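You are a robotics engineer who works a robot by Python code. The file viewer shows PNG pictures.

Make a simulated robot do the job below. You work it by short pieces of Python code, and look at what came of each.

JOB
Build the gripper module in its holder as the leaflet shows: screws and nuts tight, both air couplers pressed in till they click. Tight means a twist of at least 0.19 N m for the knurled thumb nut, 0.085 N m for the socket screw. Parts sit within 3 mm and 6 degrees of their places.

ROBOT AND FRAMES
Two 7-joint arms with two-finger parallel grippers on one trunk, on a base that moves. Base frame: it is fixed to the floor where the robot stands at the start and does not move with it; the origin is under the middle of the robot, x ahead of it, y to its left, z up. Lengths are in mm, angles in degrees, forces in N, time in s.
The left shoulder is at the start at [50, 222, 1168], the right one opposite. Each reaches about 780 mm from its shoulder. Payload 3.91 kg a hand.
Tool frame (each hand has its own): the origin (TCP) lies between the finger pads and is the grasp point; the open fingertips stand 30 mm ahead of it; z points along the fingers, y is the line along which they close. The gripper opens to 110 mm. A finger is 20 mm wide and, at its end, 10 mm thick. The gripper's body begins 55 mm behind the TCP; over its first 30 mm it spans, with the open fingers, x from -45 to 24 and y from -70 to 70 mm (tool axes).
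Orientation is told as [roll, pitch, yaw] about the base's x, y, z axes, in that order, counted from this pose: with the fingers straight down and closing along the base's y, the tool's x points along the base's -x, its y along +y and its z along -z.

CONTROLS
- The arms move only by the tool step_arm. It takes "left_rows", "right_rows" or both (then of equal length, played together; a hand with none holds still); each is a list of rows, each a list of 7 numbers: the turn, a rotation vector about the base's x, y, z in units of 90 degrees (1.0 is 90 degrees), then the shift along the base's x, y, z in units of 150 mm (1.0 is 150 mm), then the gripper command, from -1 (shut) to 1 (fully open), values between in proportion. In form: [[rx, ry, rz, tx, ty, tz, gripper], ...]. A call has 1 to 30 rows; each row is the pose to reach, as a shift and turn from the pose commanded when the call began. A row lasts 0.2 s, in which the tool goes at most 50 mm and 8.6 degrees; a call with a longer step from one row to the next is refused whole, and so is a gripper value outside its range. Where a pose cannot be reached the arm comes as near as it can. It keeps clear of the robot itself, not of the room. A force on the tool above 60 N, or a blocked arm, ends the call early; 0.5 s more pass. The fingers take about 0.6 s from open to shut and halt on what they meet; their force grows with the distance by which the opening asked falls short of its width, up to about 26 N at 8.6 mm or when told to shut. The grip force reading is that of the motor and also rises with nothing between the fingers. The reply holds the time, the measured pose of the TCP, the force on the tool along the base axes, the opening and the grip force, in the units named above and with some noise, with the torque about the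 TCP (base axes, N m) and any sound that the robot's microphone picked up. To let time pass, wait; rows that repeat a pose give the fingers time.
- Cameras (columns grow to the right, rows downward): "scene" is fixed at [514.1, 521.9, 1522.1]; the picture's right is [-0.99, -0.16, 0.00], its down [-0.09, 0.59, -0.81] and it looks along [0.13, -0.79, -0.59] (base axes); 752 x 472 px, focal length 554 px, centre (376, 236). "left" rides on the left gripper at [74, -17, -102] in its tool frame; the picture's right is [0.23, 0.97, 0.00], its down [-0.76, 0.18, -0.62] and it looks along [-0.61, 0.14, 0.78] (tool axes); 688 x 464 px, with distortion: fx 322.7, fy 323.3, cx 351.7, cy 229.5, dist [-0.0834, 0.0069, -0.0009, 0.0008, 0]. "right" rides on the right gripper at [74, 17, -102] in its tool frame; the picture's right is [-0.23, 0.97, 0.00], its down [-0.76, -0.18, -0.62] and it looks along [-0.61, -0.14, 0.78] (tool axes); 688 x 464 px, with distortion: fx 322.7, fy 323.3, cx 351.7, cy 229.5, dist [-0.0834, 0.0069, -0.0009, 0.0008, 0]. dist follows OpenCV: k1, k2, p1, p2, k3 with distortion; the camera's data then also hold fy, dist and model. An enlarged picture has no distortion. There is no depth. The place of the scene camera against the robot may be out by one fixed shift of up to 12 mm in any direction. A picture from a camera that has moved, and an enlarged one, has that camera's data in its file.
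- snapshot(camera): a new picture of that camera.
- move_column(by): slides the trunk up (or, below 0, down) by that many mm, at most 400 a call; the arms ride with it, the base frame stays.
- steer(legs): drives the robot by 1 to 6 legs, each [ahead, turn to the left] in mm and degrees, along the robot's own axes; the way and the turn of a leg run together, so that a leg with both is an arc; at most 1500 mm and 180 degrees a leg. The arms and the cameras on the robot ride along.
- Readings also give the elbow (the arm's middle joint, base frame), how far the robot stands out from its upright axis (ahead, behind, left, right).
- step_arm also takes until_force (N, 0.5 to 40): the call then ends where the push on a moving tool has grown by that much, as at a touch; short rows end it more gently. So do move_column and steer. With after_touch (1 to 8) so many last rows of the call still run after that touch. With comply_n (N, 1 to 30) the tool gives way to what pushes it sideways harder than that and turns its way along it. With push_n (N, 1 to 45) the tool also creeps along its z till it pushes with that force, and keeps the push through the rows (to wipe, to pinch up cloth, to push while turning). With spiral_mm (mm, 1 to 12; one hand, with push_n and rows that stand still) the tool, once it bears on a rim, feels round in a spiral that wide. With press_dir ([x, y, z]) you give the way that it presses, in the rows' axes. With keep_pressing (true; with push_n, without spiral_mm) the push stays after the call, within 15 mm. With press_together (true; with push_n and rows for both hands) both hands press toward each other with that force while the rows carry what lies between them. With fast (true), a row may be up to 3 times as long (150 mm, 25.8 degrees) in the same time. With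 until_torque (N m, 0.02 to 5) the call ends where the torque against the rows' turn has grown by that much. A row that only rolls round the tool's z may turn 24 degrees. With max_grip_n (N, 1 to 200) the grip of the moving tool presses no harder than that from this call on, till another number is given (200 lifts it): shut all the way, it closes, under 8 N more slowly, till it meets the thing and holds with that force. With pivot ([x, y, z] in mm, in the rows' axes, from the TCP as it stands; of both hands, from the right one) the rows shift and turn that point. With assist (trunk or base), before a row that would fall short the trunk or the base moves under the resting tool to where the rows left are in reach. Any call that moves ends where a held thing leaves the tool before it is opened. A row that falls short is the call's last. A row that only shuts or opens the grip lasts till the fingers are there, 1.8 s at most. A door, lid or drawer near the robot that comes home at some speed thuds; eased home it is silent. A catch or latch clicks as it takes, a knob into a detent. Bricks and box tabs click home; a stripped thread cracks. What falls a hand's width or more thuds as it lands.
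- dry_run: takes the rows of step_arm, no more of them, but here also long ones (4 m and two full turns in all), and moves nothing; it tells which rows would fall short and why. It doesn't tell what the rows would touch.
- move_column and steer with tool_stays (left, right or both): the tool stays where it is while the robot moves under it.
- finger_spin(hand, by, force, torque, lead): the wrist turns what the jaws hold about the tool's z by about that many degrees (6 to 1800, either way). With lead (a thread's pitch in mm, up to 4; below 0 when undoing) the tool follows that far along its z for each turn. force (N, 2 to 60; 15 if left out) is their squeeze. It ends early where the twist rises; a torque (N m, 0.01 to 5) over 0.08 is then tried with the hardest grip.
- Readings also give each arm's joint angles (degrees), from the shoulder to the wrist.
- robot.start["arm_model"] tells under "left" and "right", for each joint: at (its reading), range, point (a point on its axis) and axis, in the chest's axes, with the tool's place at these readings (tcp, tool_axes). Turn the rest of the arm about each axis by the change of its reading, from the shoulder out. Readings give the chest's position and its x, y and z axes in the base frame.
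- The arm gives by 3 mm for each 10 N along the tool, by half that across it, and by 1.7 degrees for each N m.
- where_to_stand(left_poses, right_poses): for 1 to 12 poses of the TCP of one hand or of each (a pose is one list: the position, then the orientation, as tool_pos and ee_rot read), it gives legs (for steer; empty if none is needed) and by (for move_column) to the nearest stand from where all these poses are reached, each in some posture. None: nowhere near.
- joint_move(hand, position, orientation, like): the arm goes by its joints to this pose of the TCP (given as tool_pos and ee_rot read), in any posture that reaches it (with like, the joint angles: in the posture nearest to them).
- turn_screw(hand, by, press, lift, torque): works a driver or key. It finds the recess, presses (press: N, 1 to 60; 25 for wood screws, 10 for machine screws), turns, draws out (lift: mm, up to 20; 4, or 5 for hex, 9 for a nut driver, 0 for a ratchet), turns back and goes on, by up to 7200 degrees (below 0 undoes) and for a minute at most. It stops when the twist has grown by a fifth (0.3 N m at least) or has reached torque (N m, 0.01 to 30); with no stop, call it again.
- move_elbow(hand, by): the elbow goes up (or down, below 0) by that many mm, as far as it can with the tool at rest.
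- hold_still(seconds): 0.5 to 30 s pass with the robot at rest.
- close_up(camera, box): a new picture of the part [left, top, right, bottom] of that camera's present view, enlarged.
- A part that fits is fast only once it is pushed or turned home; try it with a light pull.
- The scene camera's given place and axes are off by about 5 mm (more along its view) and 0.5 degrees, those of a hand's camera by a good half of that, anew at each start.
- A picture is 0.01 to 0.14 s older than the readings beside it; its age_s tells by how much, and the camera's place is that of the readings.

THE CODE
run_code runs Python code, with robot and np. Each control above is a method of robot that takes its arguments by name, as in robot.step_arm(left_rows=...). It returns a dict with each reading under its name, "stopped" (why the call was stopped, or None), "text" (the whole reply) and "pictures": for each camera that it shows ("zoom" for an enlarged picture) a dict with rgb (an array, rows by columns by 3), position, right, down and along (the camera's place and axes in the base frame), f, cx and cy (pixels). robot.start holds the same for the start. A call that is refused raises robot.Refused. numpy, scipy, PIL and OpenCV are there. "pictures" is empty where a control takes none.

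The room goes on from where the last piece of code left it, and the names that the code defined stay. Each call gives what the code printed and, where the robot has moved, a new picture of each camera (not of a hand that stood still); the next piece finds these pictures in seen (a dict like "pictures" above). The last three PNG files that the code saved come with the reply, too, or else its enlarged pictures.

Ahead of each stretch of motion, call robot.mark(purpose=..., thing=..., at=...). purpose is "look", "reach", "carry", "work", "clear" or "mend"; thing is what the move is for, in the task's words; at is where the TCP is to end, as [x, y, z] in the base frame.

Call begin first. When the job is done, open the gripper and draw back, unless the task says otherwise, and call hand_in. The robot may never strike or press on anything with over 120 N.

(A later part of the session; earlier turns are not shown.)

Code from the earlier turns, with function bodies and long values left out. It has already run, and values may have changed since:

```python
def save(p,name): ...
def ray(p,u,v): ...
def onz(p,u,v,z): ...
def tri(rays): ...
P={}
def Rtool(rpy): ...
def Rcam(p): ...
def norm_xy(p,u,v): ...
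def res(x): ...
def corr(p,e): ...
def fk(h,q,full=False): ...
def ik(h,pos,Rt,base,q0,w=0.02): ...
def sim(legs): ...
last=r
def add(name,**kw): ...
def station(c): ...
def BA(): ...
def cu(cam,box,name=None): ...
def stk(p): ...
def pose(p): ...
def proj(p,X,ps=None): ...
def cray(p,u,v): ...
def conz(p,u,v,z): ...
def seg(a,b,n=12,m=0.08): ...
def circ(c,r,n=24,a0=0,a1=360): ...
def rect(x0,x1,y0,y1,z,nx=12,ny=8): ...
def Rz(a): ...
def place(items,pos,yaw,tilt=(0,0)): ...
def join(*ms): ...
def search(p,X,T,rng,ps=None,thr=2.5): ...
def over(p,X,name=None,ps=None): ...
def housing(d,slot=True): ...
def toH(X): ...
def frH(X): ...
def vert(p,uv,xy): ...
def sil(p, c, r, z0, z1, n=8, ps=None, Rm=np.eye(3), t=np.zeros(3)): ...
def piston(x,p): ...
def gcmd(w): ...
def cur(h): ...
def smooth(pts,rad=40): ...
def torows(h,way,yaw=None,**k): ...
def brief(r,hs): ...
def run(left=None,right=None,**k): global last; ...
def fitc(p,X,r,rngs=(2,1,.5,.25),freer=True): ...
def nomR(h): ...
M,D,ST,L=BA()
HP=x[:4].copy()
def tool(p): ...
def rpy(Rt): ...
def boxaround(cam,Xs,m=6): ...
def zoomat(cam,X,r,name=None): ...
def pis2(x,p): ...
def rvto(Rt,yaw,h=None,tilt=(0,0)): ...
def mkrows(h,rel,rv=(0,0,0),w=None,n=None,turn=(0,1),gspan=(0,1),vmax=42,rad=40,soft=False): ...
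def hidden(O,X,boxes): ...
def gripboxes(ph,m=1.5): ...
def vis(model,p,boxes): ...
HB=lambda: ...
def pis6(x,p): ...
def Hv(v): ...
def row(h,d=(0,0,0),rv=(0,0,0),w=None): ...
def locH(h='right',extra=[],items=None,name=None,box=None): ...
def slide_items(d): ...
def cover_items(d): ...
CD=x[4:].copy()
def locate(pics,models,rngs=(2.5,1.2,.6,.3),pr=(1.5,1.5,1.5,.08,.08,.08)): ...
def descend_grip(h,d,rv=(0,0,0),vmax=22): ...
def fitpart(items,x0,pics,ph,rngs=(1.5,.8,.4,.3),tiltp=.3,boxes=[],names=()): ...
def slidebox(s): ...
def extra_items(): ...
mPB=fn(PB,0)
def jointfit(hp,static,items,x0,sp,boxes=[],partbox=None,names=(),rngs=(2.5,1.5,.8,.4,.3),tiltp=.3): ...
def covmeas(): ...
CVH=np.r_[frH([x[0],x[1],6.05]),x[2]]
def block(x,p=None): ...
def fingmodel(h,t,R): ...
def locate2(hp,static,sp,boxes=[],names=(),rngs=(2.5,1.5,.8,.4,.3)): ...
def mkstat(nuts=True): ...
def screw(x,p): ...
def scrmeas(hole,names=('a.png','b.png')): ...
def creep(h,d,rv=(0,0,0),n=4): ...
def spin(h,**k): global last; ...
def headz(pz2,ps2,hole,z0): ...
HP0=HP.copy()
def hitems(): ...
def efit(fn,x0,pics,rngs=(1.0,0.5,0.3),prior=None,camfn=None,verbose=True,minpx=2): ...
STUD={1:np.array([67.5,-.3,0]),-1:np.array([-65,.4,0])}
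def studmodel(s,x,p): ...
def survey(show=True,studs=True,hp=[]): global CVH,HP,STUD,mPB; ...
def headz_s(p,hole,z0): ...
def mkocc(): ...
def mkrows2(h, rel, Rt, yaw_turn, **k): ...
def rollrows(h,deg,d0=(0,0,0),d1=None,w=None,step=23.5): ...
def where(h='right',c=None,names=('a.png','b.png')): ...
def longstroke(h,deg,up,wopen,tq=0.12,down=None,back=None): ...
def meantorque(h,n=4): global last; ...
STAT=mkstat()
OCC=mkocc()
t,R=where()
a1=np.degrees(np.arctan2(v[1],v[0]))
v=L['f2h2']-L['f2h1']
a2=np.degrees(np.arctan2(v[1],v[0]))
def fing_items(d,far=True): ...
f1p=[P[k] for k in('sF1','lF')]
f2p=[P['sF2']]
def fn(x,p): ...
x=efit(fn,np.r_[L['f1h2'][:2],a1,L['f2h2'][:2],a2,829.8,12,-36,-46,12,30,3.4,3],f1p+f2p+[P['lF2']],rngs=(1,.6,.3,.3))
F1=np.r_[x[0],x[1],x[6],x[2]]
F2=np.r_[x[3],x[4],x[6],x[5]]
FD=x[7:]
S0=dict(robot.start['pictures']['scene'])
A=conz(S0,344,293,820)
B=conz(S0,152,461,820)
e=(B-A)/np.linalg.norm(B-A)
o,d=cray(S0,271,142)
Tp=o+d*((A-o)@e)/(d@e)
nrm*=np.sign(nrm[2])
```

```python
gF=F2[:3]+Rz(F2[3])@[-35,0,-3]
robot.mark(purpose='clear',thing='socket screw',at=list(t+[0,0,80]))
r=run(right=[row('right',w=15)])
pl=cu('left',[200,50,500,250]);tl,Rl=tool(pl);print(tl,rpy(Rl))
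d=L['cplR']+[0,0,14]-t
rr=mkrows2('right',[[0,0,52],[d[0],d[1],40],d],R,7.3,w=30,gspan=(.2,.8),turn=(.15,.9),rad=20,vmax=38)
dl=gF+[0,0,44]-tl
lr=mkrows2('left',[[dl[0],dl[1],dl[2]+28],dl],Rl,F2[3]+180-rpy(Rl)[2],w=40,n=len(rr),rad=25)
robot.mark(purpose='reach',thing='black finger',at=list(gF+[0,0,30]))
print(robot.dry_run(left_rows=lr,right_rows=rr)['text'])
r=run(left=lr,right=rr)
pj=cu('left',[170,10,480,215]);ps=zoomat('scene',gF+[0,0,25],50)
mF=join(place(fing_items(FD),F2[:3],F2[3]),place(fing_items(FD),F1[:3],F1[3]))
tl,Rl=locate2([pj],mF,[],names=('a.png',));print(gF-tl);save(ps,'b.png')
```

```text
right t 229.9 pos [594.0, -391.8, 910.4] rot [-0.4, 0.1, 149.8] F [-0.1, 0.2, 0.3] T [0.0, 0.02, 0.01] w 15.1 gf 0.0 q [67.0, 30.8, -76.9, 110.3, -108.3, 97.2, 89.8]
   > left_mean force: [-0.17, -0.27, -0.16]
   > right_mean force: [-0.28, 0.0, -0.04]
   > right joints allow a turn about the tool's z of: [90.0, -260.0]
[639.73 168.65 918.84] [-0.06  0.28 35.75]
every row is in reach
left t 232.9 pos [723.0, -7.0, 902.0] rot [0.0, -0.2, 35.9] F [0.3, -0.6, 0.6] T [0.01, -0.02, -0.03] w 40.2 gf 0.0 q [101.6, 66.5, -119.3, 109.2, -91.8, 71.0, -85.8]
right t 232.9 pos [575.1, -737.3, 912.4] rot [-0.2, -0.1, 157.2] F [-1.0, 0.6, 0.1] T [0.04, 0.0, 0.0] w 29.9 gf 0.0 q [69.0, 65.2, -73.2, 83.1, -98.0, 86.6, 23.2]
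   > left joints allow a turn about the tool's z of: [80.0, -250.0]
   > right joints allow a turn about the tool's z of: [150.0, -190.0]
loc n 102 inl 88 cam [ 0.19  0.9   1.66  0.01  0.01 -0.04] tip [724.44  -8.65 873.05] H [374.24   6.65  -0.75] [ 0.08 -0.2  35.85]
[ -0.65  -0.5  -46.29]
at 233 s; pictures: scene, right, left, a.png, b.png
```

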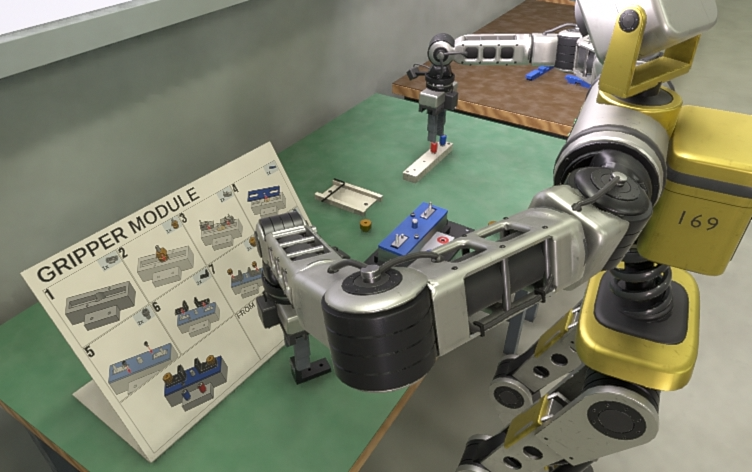

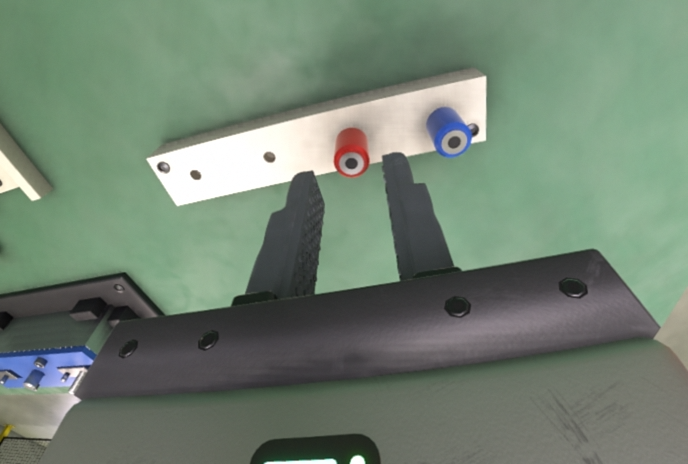

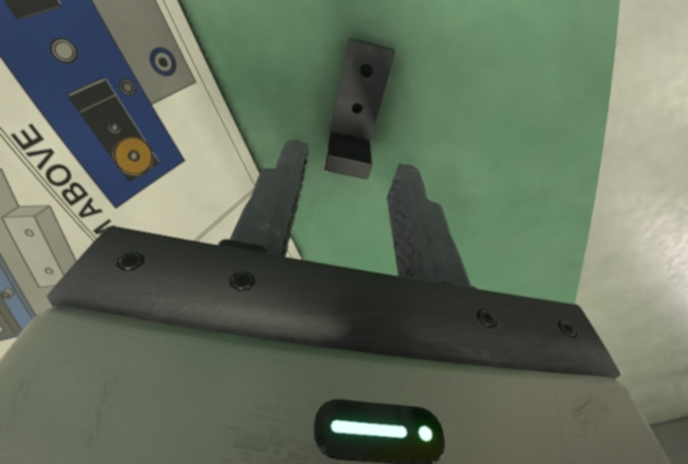

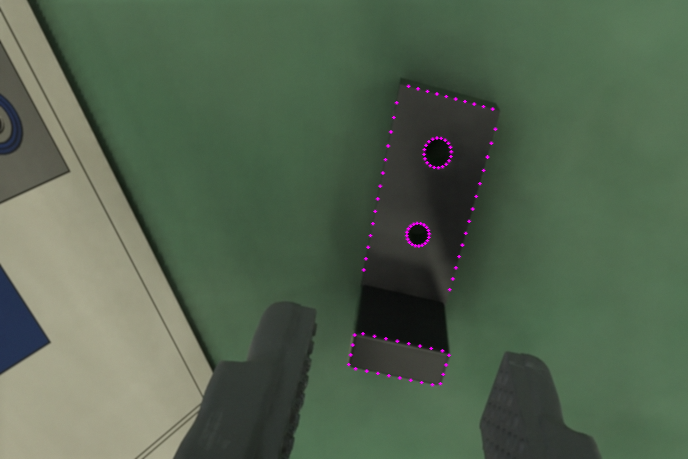

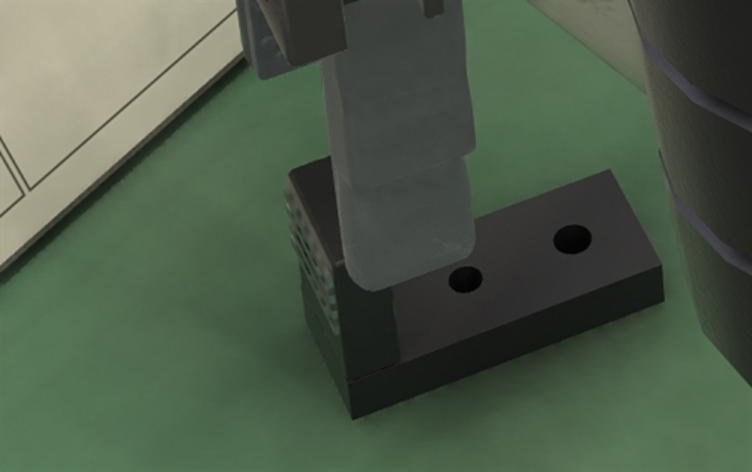

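```python
w=last['left_gripper_width']/2+.85
print(proj(ps,tl+Rl@[-9.9,-w,0]))
over(ps,fingmodel('left',tl,Rl)[0],'c.png')
r=descend_grip('left',gF-tl)
pj=cu('left',[250,25,450,235]);ps=zoomat('scene',gF+[0,0,10],50)
tl,Rl=locate2([pj],mF,[],names=('a.png',));print(gF-tl)
over(ps,join(fingmodel('left',tl,Rl),mF)[0],'b.png');REL=(F2[:3]-tl)@Rl;print(REL)
```

```text
[[261.87  77.96]]
left t 234.8 pos [723.9, -8.0, 853.8] rot [0.0, -0.2, 35.9] F [0.6, -0.6, 1.0] T [-0.02, -0.01, 0.0] w 23.4 gf 26.1 q [95.0, 63.9, -120.6, 106.1, -95.6, 64.3, -84.8]
   > left_mean force: [0.14, -0.06, 0.45]
   > right_mean force: [0.4, 0.18, 0.37]
   > left joints allow a turn about the tool's z of: [80.0, -250.0]
loc n 77 inl 77 cam [-1.05  0.47 -0.73  0.01 -0.01 -0.02] tip [723.91  -8.89 824.97] H [373.82   7.05 -48.84] [ 0.01 -0.15 35.84]
[-0.12 -0.26  1.79]
[35.23 -0.18 -4.88]
at 235 s; pictures: scene, left, c.png, a.png, b.png
```

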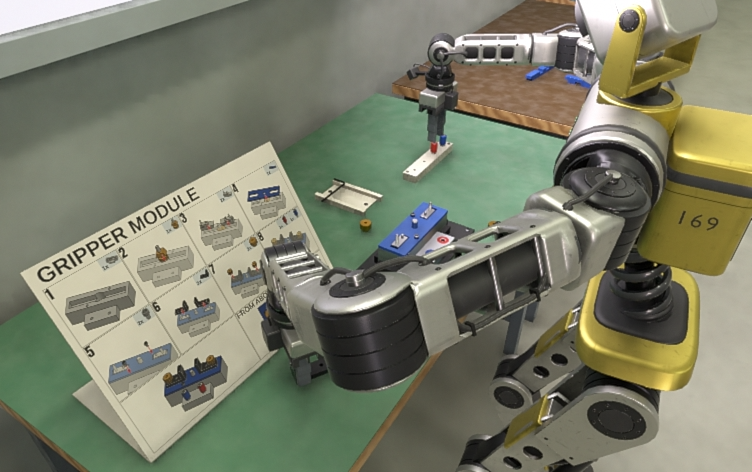

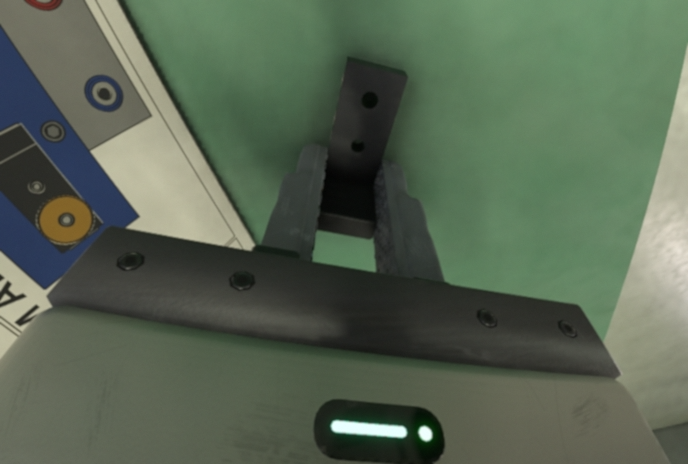

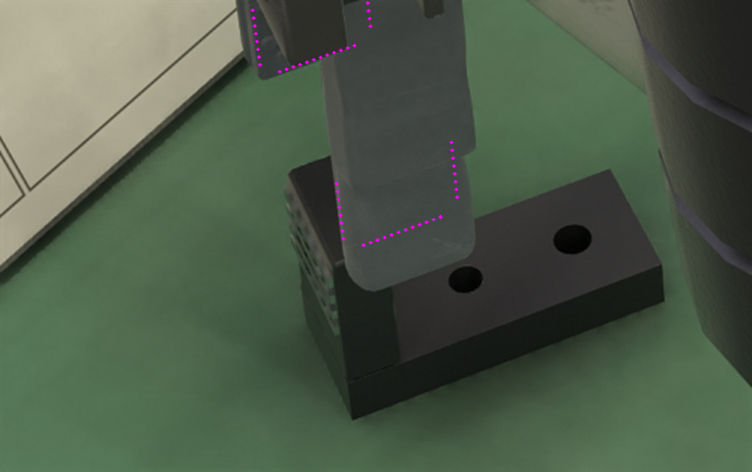

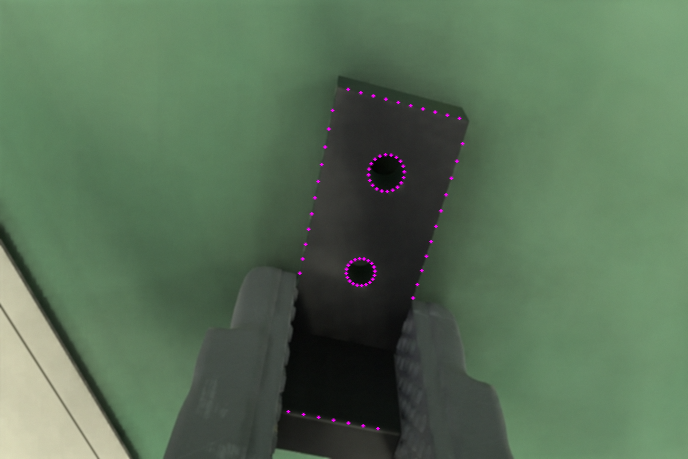

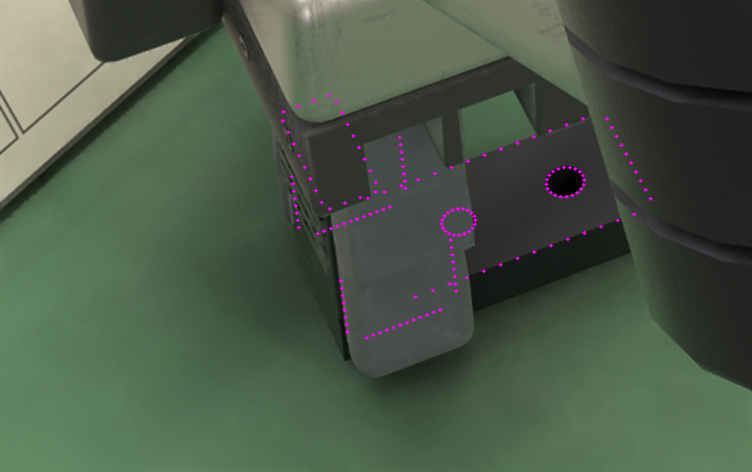

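```python
CREL=np.r_[toH(CVH[:3]),CVH[3]-HP[3]]
def setH(cv):
    global HP,CVH,mPB,STAT,OCC
    CVH=np.array(cv,float);yaw=cv[3]-CREL[3];HP=np.r_[cv[:3]-Rz(yaw)@CREL[:3],yaw]
    mPB=place(hitems()[2:5],HP[:3],HP[3]);STAT=mkstat(False);OCC=mkocc()
    print('housing shift',(HP[:3]-HP0[:3])@Rz(HP0[3]),HP[3]-HP0[3])
def survey2(studs=(1,-1),show=True):
    pics=[zoomat('scene',frH([u,v,8]),52) for u,v in((45,5),(-45,5))]
    x=efit(lambda x,p:place(cover_items(CD),[x[0],x[1],CVH[2]],x[2]),CVH[[0,1,3]],pics,rngs=(1.2,.8,.4,.25));setH(np.r_[x[:2],CVH[2],x[2]])
    for s,p in zip((1,-1),pics):
        if s in studs: STUD[s]=efit(lambda x,p:studmodel(s,x,p),STUD[s],[p],rngs=(1.5,1,.5,.3),prior=[5,2,1]);print('stud',s,STUD[s])
    if show:
        for s,p,n in zip((1,-1),pics,'abc'): over(p,join(place(cover_items(CD),CVH[:3],CVH[3]),studmodel(s,STUD[s],p))[0],n+'.png')
survey2(show=False)
goal=frH([STUD[-1][0]+35.2,STUD[-1][1],28.7+6+5.1]);d=goal-tl
robot.mark(purpose='carry',thing='black finger',at=list(frH([-32,0,43.5])))
rows=mkrows('left',[[0,0,105],[d[0],d[1],118],d],rv=(0,0,HP[3]-(F2[3]+180)),turn=(.12,.88),rad=45,vmax=36,soft=True)
print(len(rows),robot.dry_run(left_rows=rows)['text'])
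r=run(left=rows)
if not r['stopped']:
    pj=cu('left',[200,0,520,235],'a.png');ps=zoomat('scene',frH([-45,0,25]),50,'b.png')
```

```text
fit n 237 inl 168
housing shift [0.63 0.66 0.  ] -0.019573721702144553
fit n 92 inl 67
stud 1 [67.44 -0.33  0.04]
fit n 91 inl 69
stud -1 [-63.57   0.42  -0.17]
18 every row is in reach
left t 238.8 pos [573.6, -381.4, 942.6] rot [-0.2, 0.0, 67.0] F [-0.4, -0.9, -0.9] T [0.0, -0.04, 0.02] w 23.4 gf 25.7 q [99.7, -1.1, -106.6, 92.2, -80.7, 73.1, -5.9]
   > left joints allow a turn about the tool's z of: [160.0, -200.0]
at 239 s; pictures: scene, left, a.png, b.png
```

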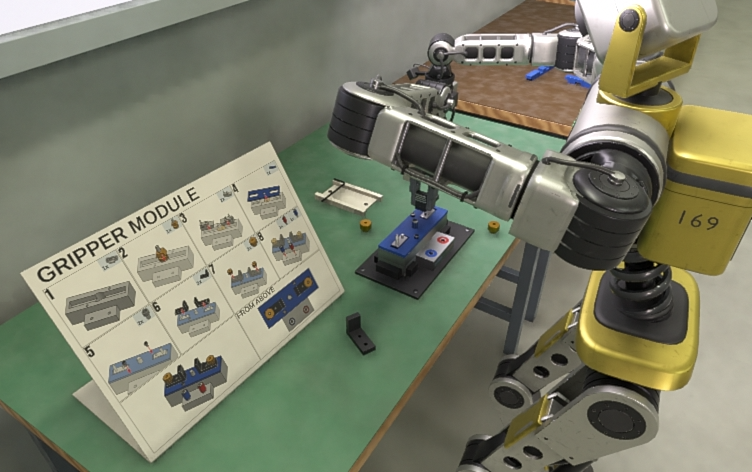

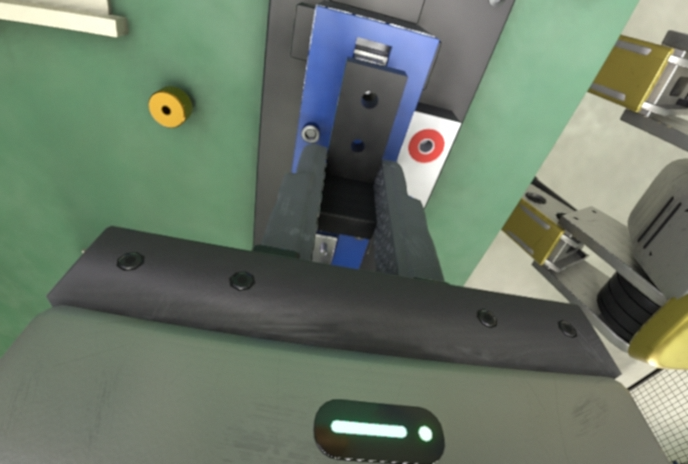

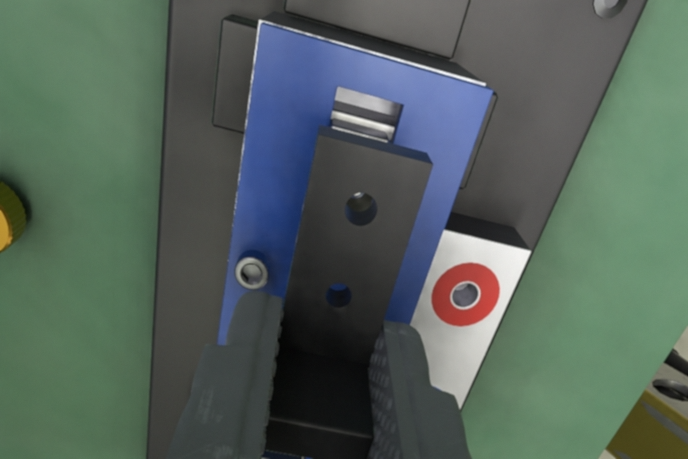

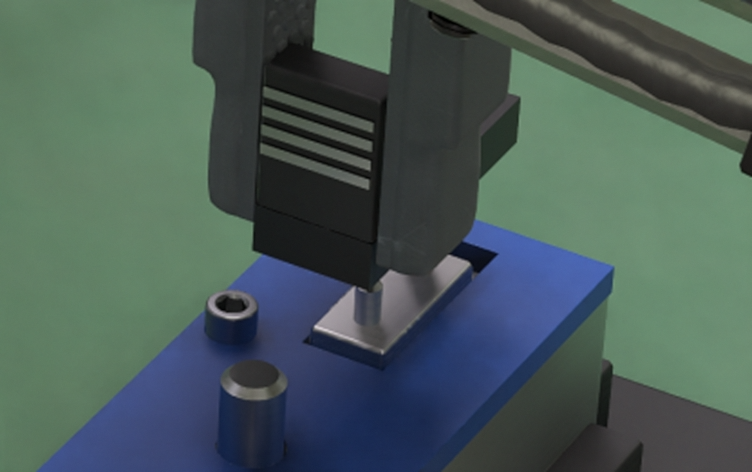

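```python
def fitems(side):
    it=fing_items(FD,False)
    if side<0: it+=[seg((-46,-12,-10),(-46,12,-10),14),seg((-46,12,-10),(-46,12,0),6),seg((12,-12,-10),(12,-12,0),6),seg((-10,-12,-10),(12,-12,-10),8)]
    else: it+=[seg((12,-12,-10),(12,12,-10),14),seg((12,-12,-10),(12,-12,0),6),seg((-15,12,-10),(12,12,-10),8)]
    return it
def fmeas(side,dy,names=('a.png',None,'b.png')):
    pj=cu('left',[200,0,520,235]);pz=cu('left',[300,40,440,170] if side<0 else [290,120,420,260]);ps=zoomat('scene',frH([45*side,0,22]),50)
    t0,R0_=tool(pj);c=t0+R0_@REL;Rp=Rz(rpy(R0_)[2]+dy)
    own=[(c,Rp,[-45,-11,-9],[11,11,-1]),(c,Rp,[-45,-11,-2],[-37,11,29])]
    st=join(STAT,circ(frH([-30,-21,12.1]),3.3,16),circ(frH([30,21,12.1]),3.3,16))
    x,t,R=jointfit([pj,pz],st,fitems(side),lambda t,R:np.r_[t+R@REL,rpy(R)[2]+dy],[ps],boxes=OCC[:-2]+own,partbox=[([-48,-14,-11],[14,14,1]),([-48,-14,0],[-34,14,32])],names=names)
    pin=x[:3]+Rz(x[3])@[-20,0,0];print('pin hole',toH(pin),'stud',STUD[side]);return x,t,R
x,tl,Rl=fmeas(-1,180)
```

```text
joint n 376 inl 284 cam [-0.44  0.01  0.82 -0.05 -0.05 -0.18]
part in H [-63.5    1.24  44.67] yaw,tilt [247.11  -0.1   -0.14] | tip in H [-28.29   1.23  39.77] [-0.17 -0.07 66.94] | rel [35.21 -0.19 -4.94]
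pin hole [-43.5    1.19  44.67] stud [-63.57   0.42  -0.17]
at 239 s; pictures: a.png, b.png
```

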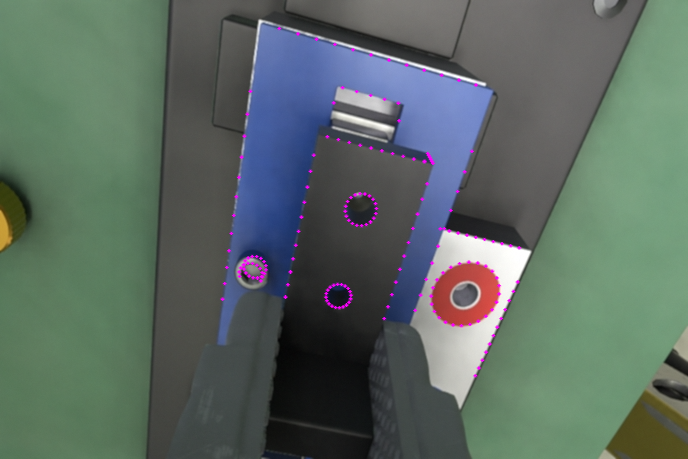

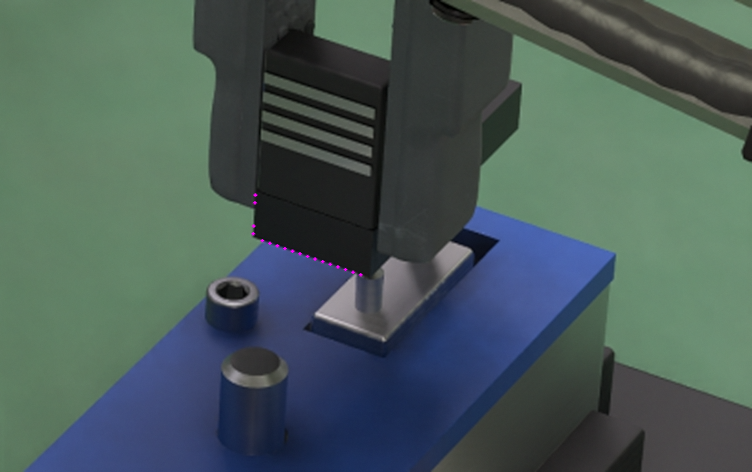

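```python
def studerr(x,side):
    e=frH([STUD[side][0],STUD[side][1],0])-x[:3];e[2]=0;return e
e=studerr(x,-1)
r=run(left=creep('left',e+[0,0,-4.5],n=3))
x,tl,Rl=fmeas(-1,180);e=studerr(x,-1);print(e)
if np.linalg.norm(e)<.8:
    zz=toH(x[:3])[2]-18.4
    rows=[row('left',e+[0,0,-z]) for z in(.7,1.6,2.8,4.5,7,10,12,13.5,15,17,19,zz-1,zz,zz+.8,zz+1.6,zz+2.4,zz+3.2)]
    r=run(left=rows,until_force=7)
    x,tl,Rl=fmeas(-1,180)
```

```text
left t 239.6 pos [574.1, -380.6, 939.8] rot [-0.1, 0.0, 67.0] F [0.5, 0.4, -2.0] T [0.04, -0.01, 0.0] w 23.4 gf 26.2 q [99.3, -1.1, -107.0, 92.0, -81.1, 72.8, -6.0]
   > left joints allow a turn about the tool's z of: [160.0, -200.0]
joint n 385 inl 284 cam [-1.71 -1.49  0.15 -0.01 -0.04 -0.19]
part in H [-62.51   0.48  40.56] yaw,tilt [247.18  -0.14  -0.06] | tip in H [-27.3    0.5   35.64] [-0.14 -0.02 66.97] | rel [35.21 -0.2  -4.93]
pin hole [-42.51   0.46  40.56] stud [-63.57   0.42  -0.17]
[-0.36 -1.01  0.  ]
at 240 s; pictures: scene, left, a.png, b.png
```

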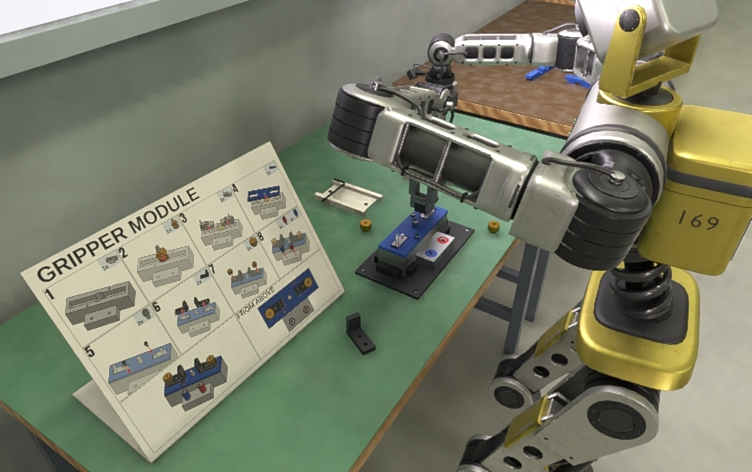

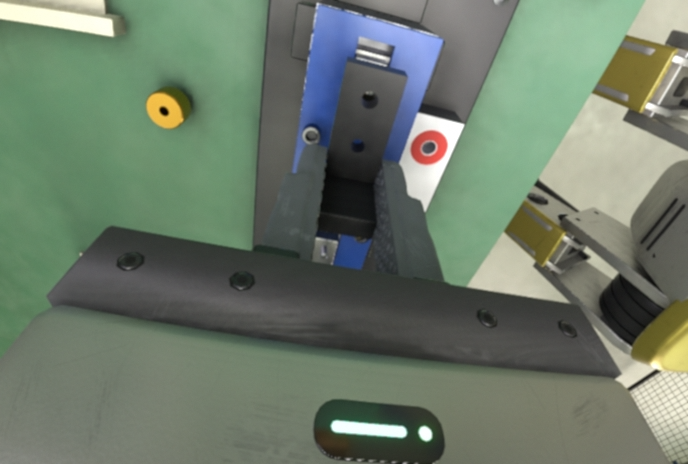

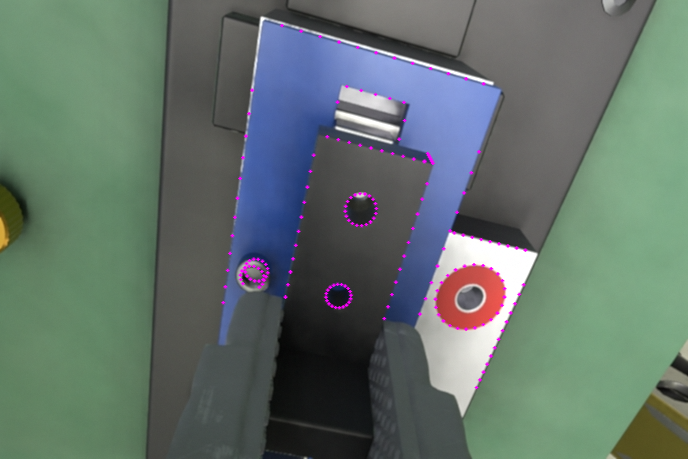

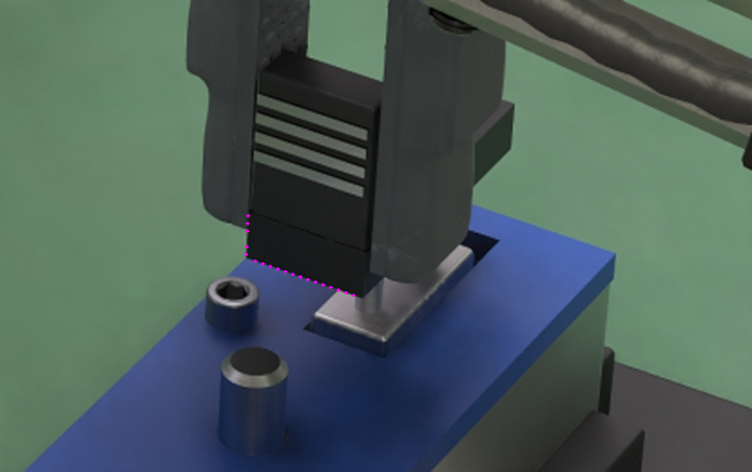

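```python
zz=toH(x[:3])[2]-18.4
rows=[row('left',e+[0,0,-z]) for z in(.5,1.4,2.6,4.5,7,10,12,13.5,15,17,19,zz-1,zz,zz+.8,zz+1.6,zz+2.4,zz+3.2)]
r=run(left=rows,until_force=7)
x,tl,Rl=fmeas(-1,180)
```

```text
left t 243.9 pos [573.5, -384.4, 917.0] rot [-0.2, 0.0, 67.0] F [0.8, -1.3, 0.4] T [0.01, -0.04, -0.05] w 23.4 gf 25.7 q [96.9, -2.0, -108.8, 90.8, -83.1, 71.0, -5.9]
   > left joints allow a turn about the tool's z of: [160.0, -180.0]
   > stopped in row 17 (left hand): the force on the tool changed by as much as was asked; the commanded pose now lies on the row's line, as far along as the tool got
STOPPED stopped in row 17 (left hand): the force on the tool changed by as much as was asked; the commanded pose now lies on the row's line, as far along as the tool got
joint n 246 inl 199 cam [-0.48  0.29 -1.11 -0.08 -0.   -0.04]
part in H [-63.86  -0.02  17.35] yaw,tilt [247.32  -0.09   0.08] | tip in H [-28.78  -0.02  13.03] [-0.14  0.02 67.13] | rel [35.07 -0.09 -4.3 ]
pin hole [-43.86   0.    17.35] stud [-63.57   0.42  -0.17]
at 244 s; pictures: scene, left, a.png, b.png
```

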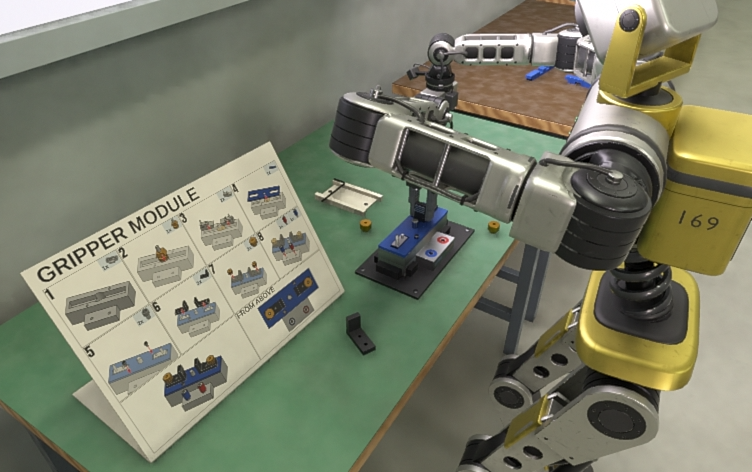

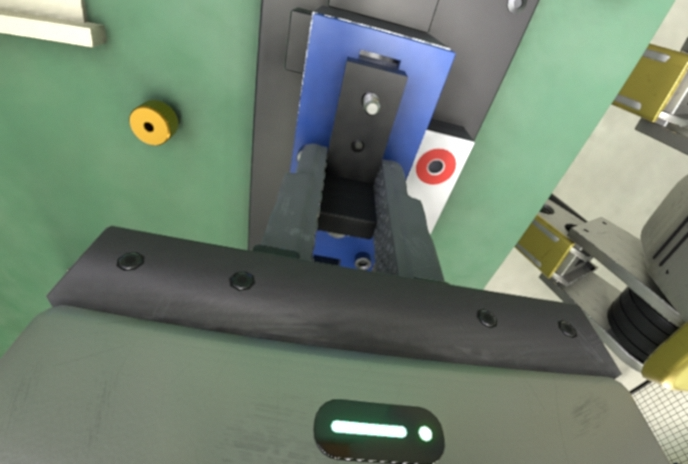

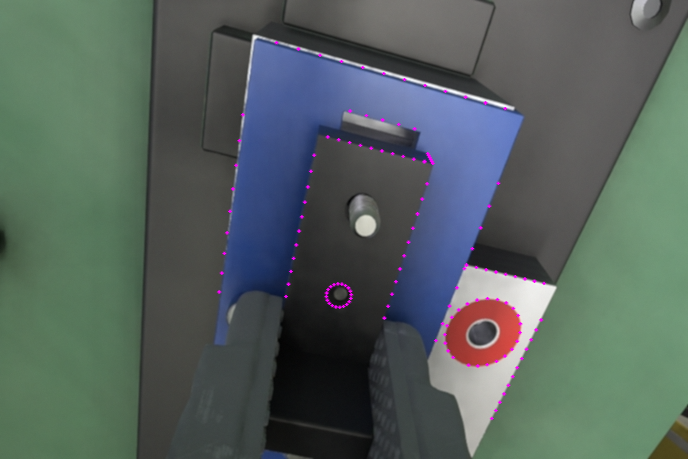

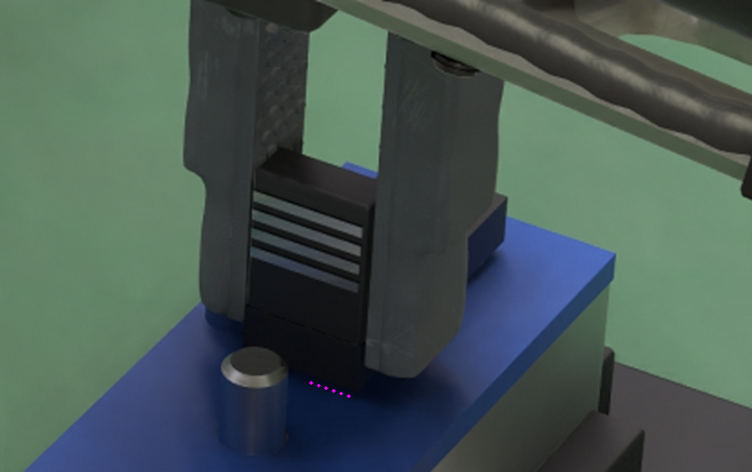

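```python
robot.mark(purpose='mend',thing='slide',at=list(frH([-32,0,43.2])))
r=run(left=creep('left',Hv([-3.6,0,0.15]),n=4),until_force=10)
x,tl,Rl=fmeas(-1,180)
pz=cu('left',[340,70,405,160],'c.png');uv,xx=fitc(pz,frH([toH(x[:3])[0]+.2,0.2,28.5]),2.0,rngs=(1,.5,.25));print('stud tip',toH(np.r_[xx[:2],0]),xx[2])
```

```text
left t 245.1 pos [573.3, -386.3, 916.7] rot [-0.1, 0.0, 67.0] F [-0.7, -0.4, -0.1] T [0.02, -0.04, 0.03] w 23.4 gf 26.1 q [96.8, -2.7, -108.7, 90.1, -83.0, 71.1, -5.8]
   > left joints allow a turn about the tool's z of: [160.0, -180.0]
joint n 243 inl 191 cam [-1.77  0.51  0.01 -0.11  0.02  0.03]
part in H [-67.27   0.39  17.19] yaw,tilt [247.36  -0.1    0.1 ] | tip in H [-32.19   0.44  12.84] [-0.11  0.03 67.2 ] | rel [35.08 -0.09 -4.32]
pin hole [-47.27   0.43  17.19] stud [-63.57   0.42  -0.17]
stud tip [ -67.21    0.44 -873.81] 2.000135981427437
at 245 s; pictures: scene, left, a.png, b.png, c.png
```

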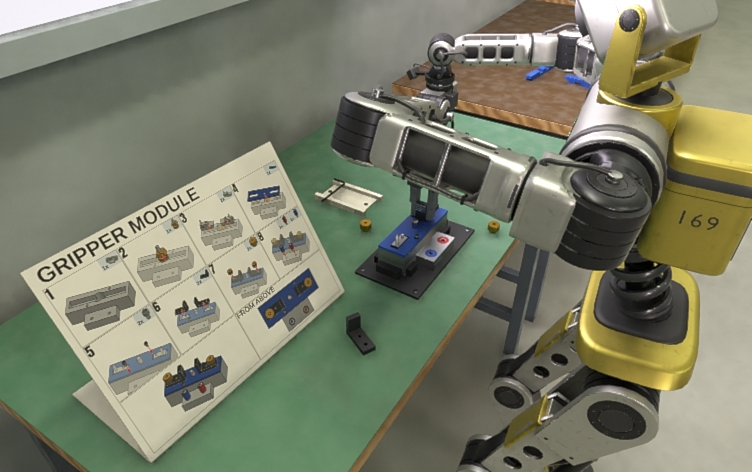

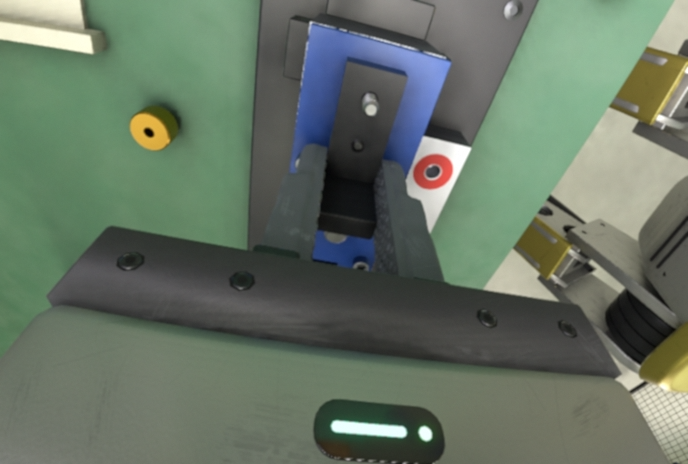

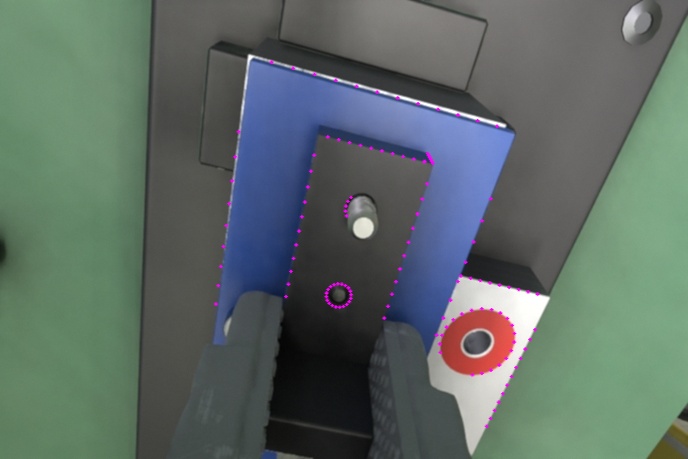

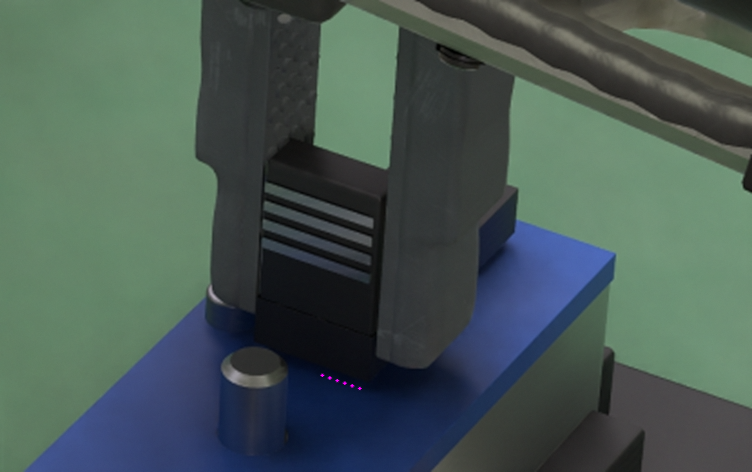

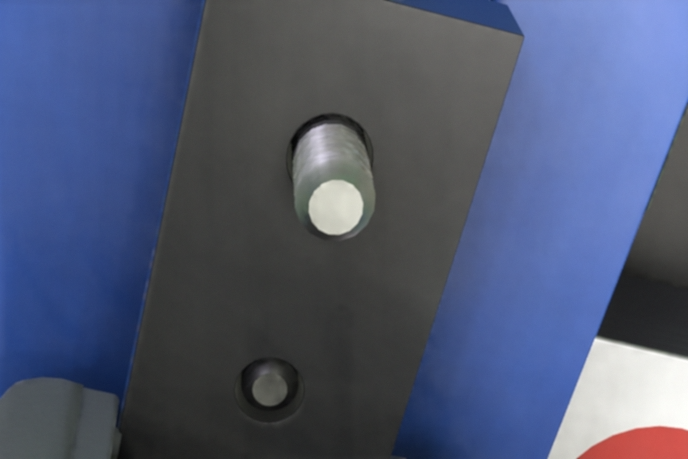

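```python
STUD[-1]=np.array([-67.2,.44,0])
robot.mark(purpose='clear',thing='black finger',at=list(tl+[0,0,85]))
r=run(left=[row('left',(0,0,.3),w=38)])
gF=F1[:3]+Rz(F1[3])@[-35,0,-2]
d=gF+[0,0,43]-tl
robot.mark(purpose='reach',thing='second black finger',at=list(gF+[0,0,30]))
rows=mkrows2('left',[[0,0,66],[d[0],d[1],25],d],Rl,F1[3]-rpy(Rl)[2],w=40,turn=(.15,.9),rad=25,vmax=38)
r=run(left=rows)
pj=cu('left',[230,40,470,240]);ps=zoomat('scene',gF+[0,0,25],50)
mF=place(fing_items(FD),F1[:3],F1[3]);ownF=[(F1[:3],Rz(F1[3]),[-45.5,-11.5,-2],[-36.5,11.5,29])]
tl,Rl=locate2([pj],mF,[],boxes=ownF,names=('a.png',));print(gF-tl);over(ps,fingmodel('left',tl,Rl)[0],'b.png');
```

```text
left t 245.6 pos [573.2, -386.5, 916.7] rot [-0.1, 0.0, 67.0] F [-0.2, 0.1, 0.1] T [0.0, 0.0, 0.01] w 38.5 gf 0.0 q [96.8, -2.7, -108.7, 90.1, -83.0, 71.1, -5.8]
   > left joints allow a turn about the tool's z of: [160.0, -180.0]
left t 248.4 pos [655.6, -110.3, 901.1] rot [0.3, 0.1, 130.8] F [0.1, 0.0, 0.2] T [0.0, 0.03, 0.01] w 38.5 gf 0.1 q [103.6, 50.6, -122.6, 120.4, -93.4, 66.6, 35.2]
   > left joints allow a turn about the tool's z of: [200.0, -130.0]
loc n 87 inl 72 cam [ 0.57 -3.02 -0.93 -0.01 -0.04 -0.04] tip [ 657.51 -112.18  869.94] H [252.74  28.66  -3.87] [  0.26  -0.22 130.65]
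[ -0.48   1.02 -42.17]
at 248 s; pictures: scene, left, a.png, b.png
```

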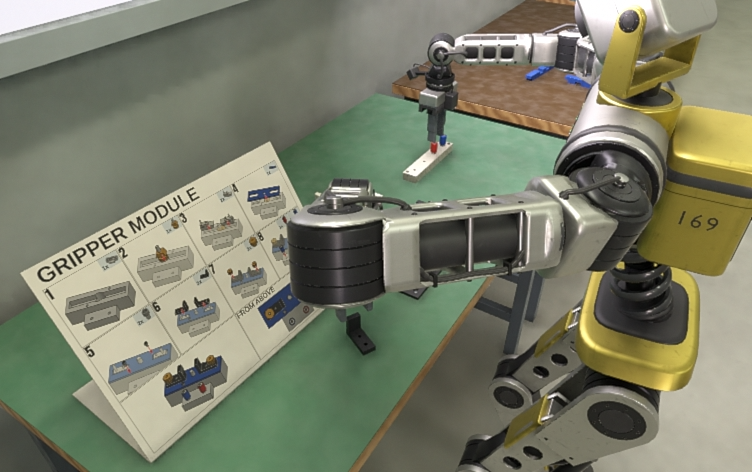

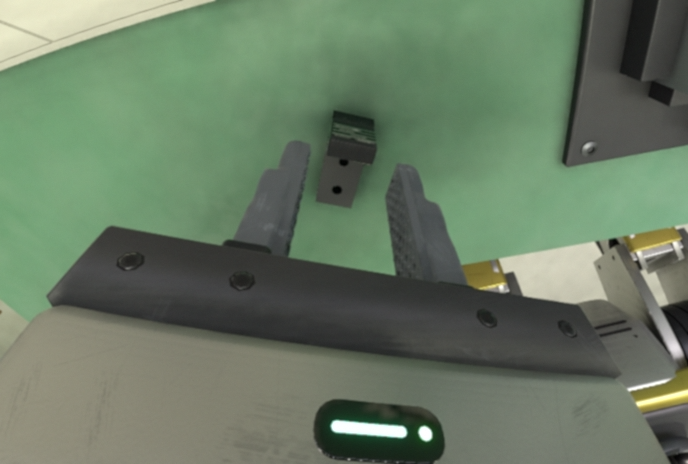

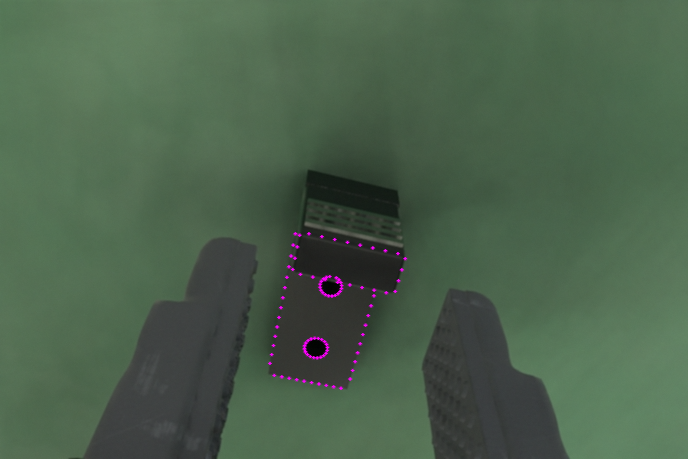

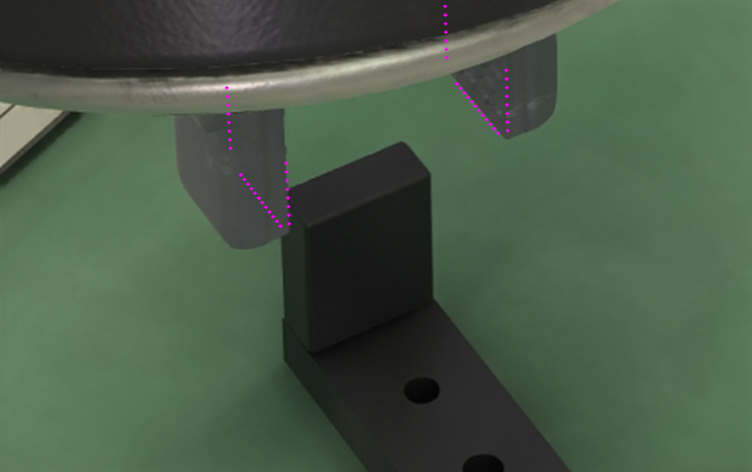

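```python
r=descend_grip('left',gF-tl,rv=rvto(Rl,F1[3]))
pj=cu('left',[250,90,450,260]);ps=zoomat('scene',F1[:3]+Rz(F1[3])@[-18,0,8],50)
def fitems(side):
    it=fing_items(FD,side>0)
    if side<0: it+=[seg((-46,-12,-10),(-46,12,-10),14),seg((-46,12,-10),(-46,12,0),6),seg((12,-12,-10),(12,-12,0),6),seg((-10,-12,-10),(12,-12,-10),8)]
    else: it+=[seg((-46,-12,-10),(-46,12,-10),14),seg((12,-12,-10),(12,12,-10),14),seg((12,-12,-10),(12,-12,0),6)]
    return it
mF=place(fitems(1),F1[:3],F1[3]);ownF.append((F1[:3],Rz(F1[3]),[-45,-11,-9],[11,11,-1]))
tl,Rl=locate2([pj],mF,[ps],boxes=ownF,names=('a.png','c.png'));print(gF-tl)
x=fitpart(fitems(1),F1,[ps],pj,boxes=ownF,names=('b.png',));print(x,F1)
REL=(F1[:3]-tl)@Rl;print(REL)
```

```text
left t 250.2 pos [655.8, -110.1, 858.0] rot [-0.2, 0.2, 130.7] F [0.6, -0.1, 0.3] T [-0.01, 0.0, 0.01] w 23.4 gf 26.1 q [98.3, 48.5, -125.3, 118.0, -99.7, 61.9, 37.5]
   > left_mean force: [0.05, 0.0, 0.37]
   > right_mean force: [0.35, -0.13, 0.13]
   > left joints allow a turn about the tool's z of: [210.0, -130.0]
loc n 69 inl 44 cam [ 0.52 -2.55  0.21  0.02  0.02 -0.03] tip [ 656.97 -111.71  828.03] H [252.97  29.34 -45.78] [ -0.04   0.14 130.57]
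[ 0.06  0.55 -0.27]
fit n 85 inl 83
[633.89 -85.02 829.22 130.79  -0.05  -0.04] [634.22 -84.61 829.77 130.66]
[-35.38  -0.34  -1.82]
at 250 s; pictures: scene, left, a.png, c.png, b.png
```

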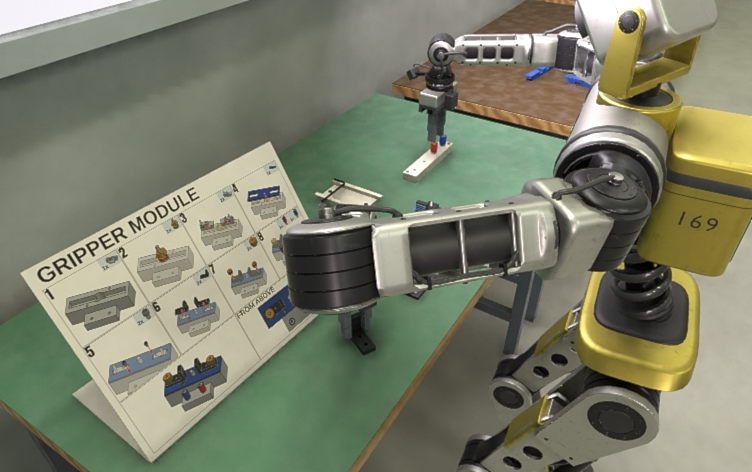

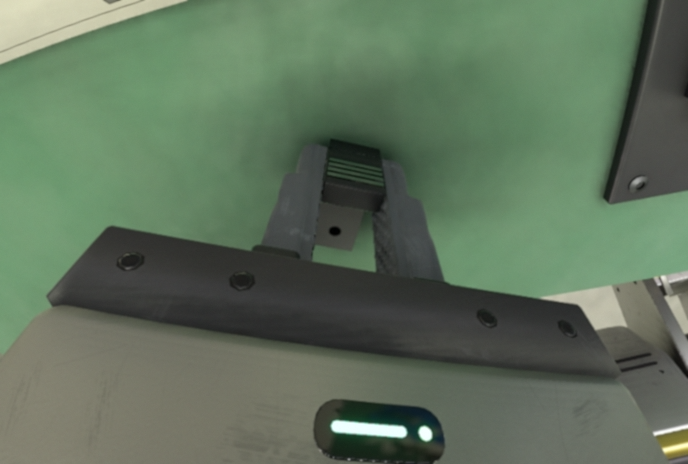

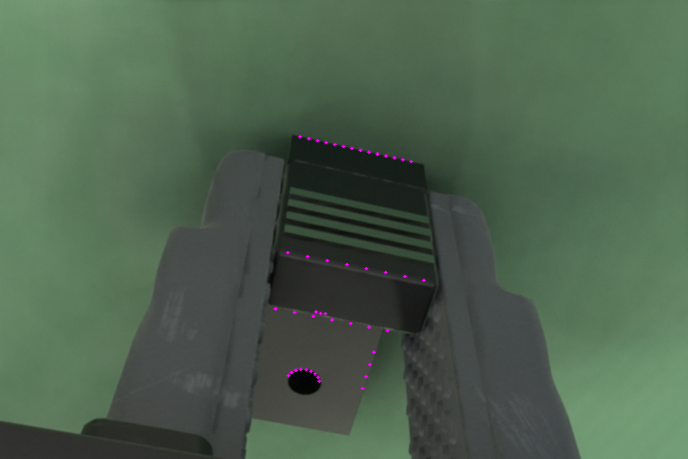

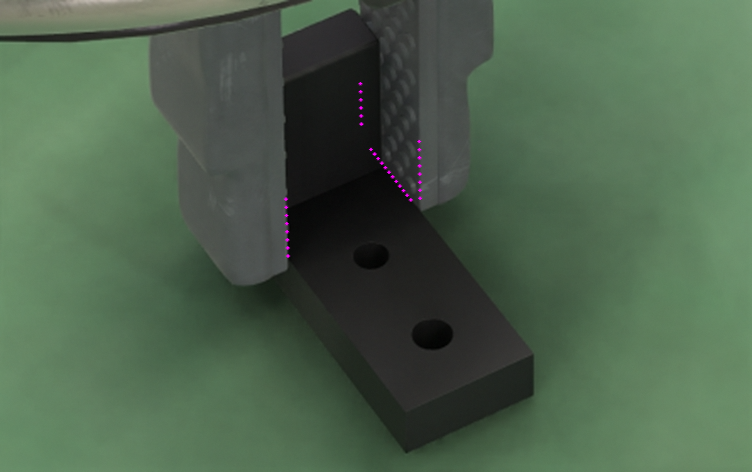

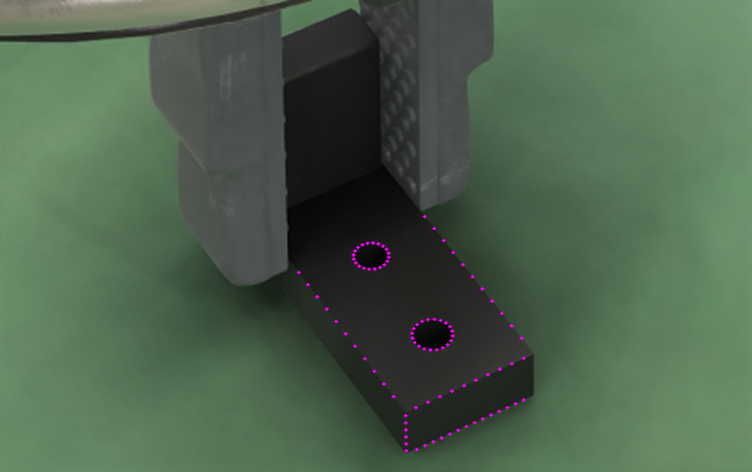

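```python
goal=frH([STUD[1][0]-35.4,STUD[1][1],28.7+6+8.2]);d=goal-tl
robot.mark(purpose='carry',thing='second black finger',at=list(frH([32,0,46.3])))
rows=mkrows('left',[[0,0,105],[d[0],d[1],116],d],rv=(0,0,HP[3]-130.7),turn=(.14,.88),rad=40,vmax=34,soft=True)
r=run(left=rows)
def fingbox(s): 
    Rp=Rz(HP[3]+(0 if s>0 else 180));return [(HP[:3],Rp,[20,-13,7],[80.5,13,19]),(HP[:3],Rp,[20,-13,7],[32.5,13,49])]
def fmeas(side,dy,names=('a.png',None,'b.png')):
    pj=cu('left',[200,0,520,255]);pz=cu('left',[290,120,420,260]);ps=zoomat('scene',frH([55*side,0,22]),50)
    t0,R0_=tool(pj);c=t0+R0_@REL;Rp=Rz(rpy(R0_)[2]+dy)
    own=[(c,Rp,[-45,-11,-9],[11,11,-1]),(c,Rp,[-45,-11,-2],[-37,11,28])]
    x,t,R=jointfit([pj,pz],STAT,fitems(side),lambda t,R:np.r_[t+R@REL,rpy(R)[2]+dy],[ps],boxes=OCC+fingbox(-1)+own,partbox=[([-48,-14,-11],[14,14,1]),([-48,-14,0],[-34,14,32])],names=names)
    pin=x[:3]+Rz(x[3])@[-20,0,0];print('pin hole',toH(pin),'stud',STUD[side]);return x,t,R
if not r['stopped']: x,tl,Rl=fmeas(1,0)
```

```text
left t 253.4 pos [598.8, -328.8, 947.8] rot [-0.2, 0.1, 67.3] F [-0.5, 0.7, -0.3] T [0.01, -0.03, 0.01] w 23.4 gf 25.9 q [101.6, 9.7, -108.0, 101.0, -81.6, 72.1, -7.8]
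   > left joints allow a turn about the tool's z of: [160.0, -210.0]
joint n 319 inl 283 cam [-2.13 -1.85  1.39 -0.   -0.3  -0.02]
part in H [64.97 -1.02 46.13] yaw,tilt [67.44  0.21 -0.04] | tip in H [29.43 -1.14 44.71] [-0.38  0.14 67.31] | rel [-35.54   0.07  -1.51]
pin hole [44.97 -1.09 46.13] stud [67.44 -0.33  0.04]
at 253 s; pictures: scene, left, a.png, b.png
```

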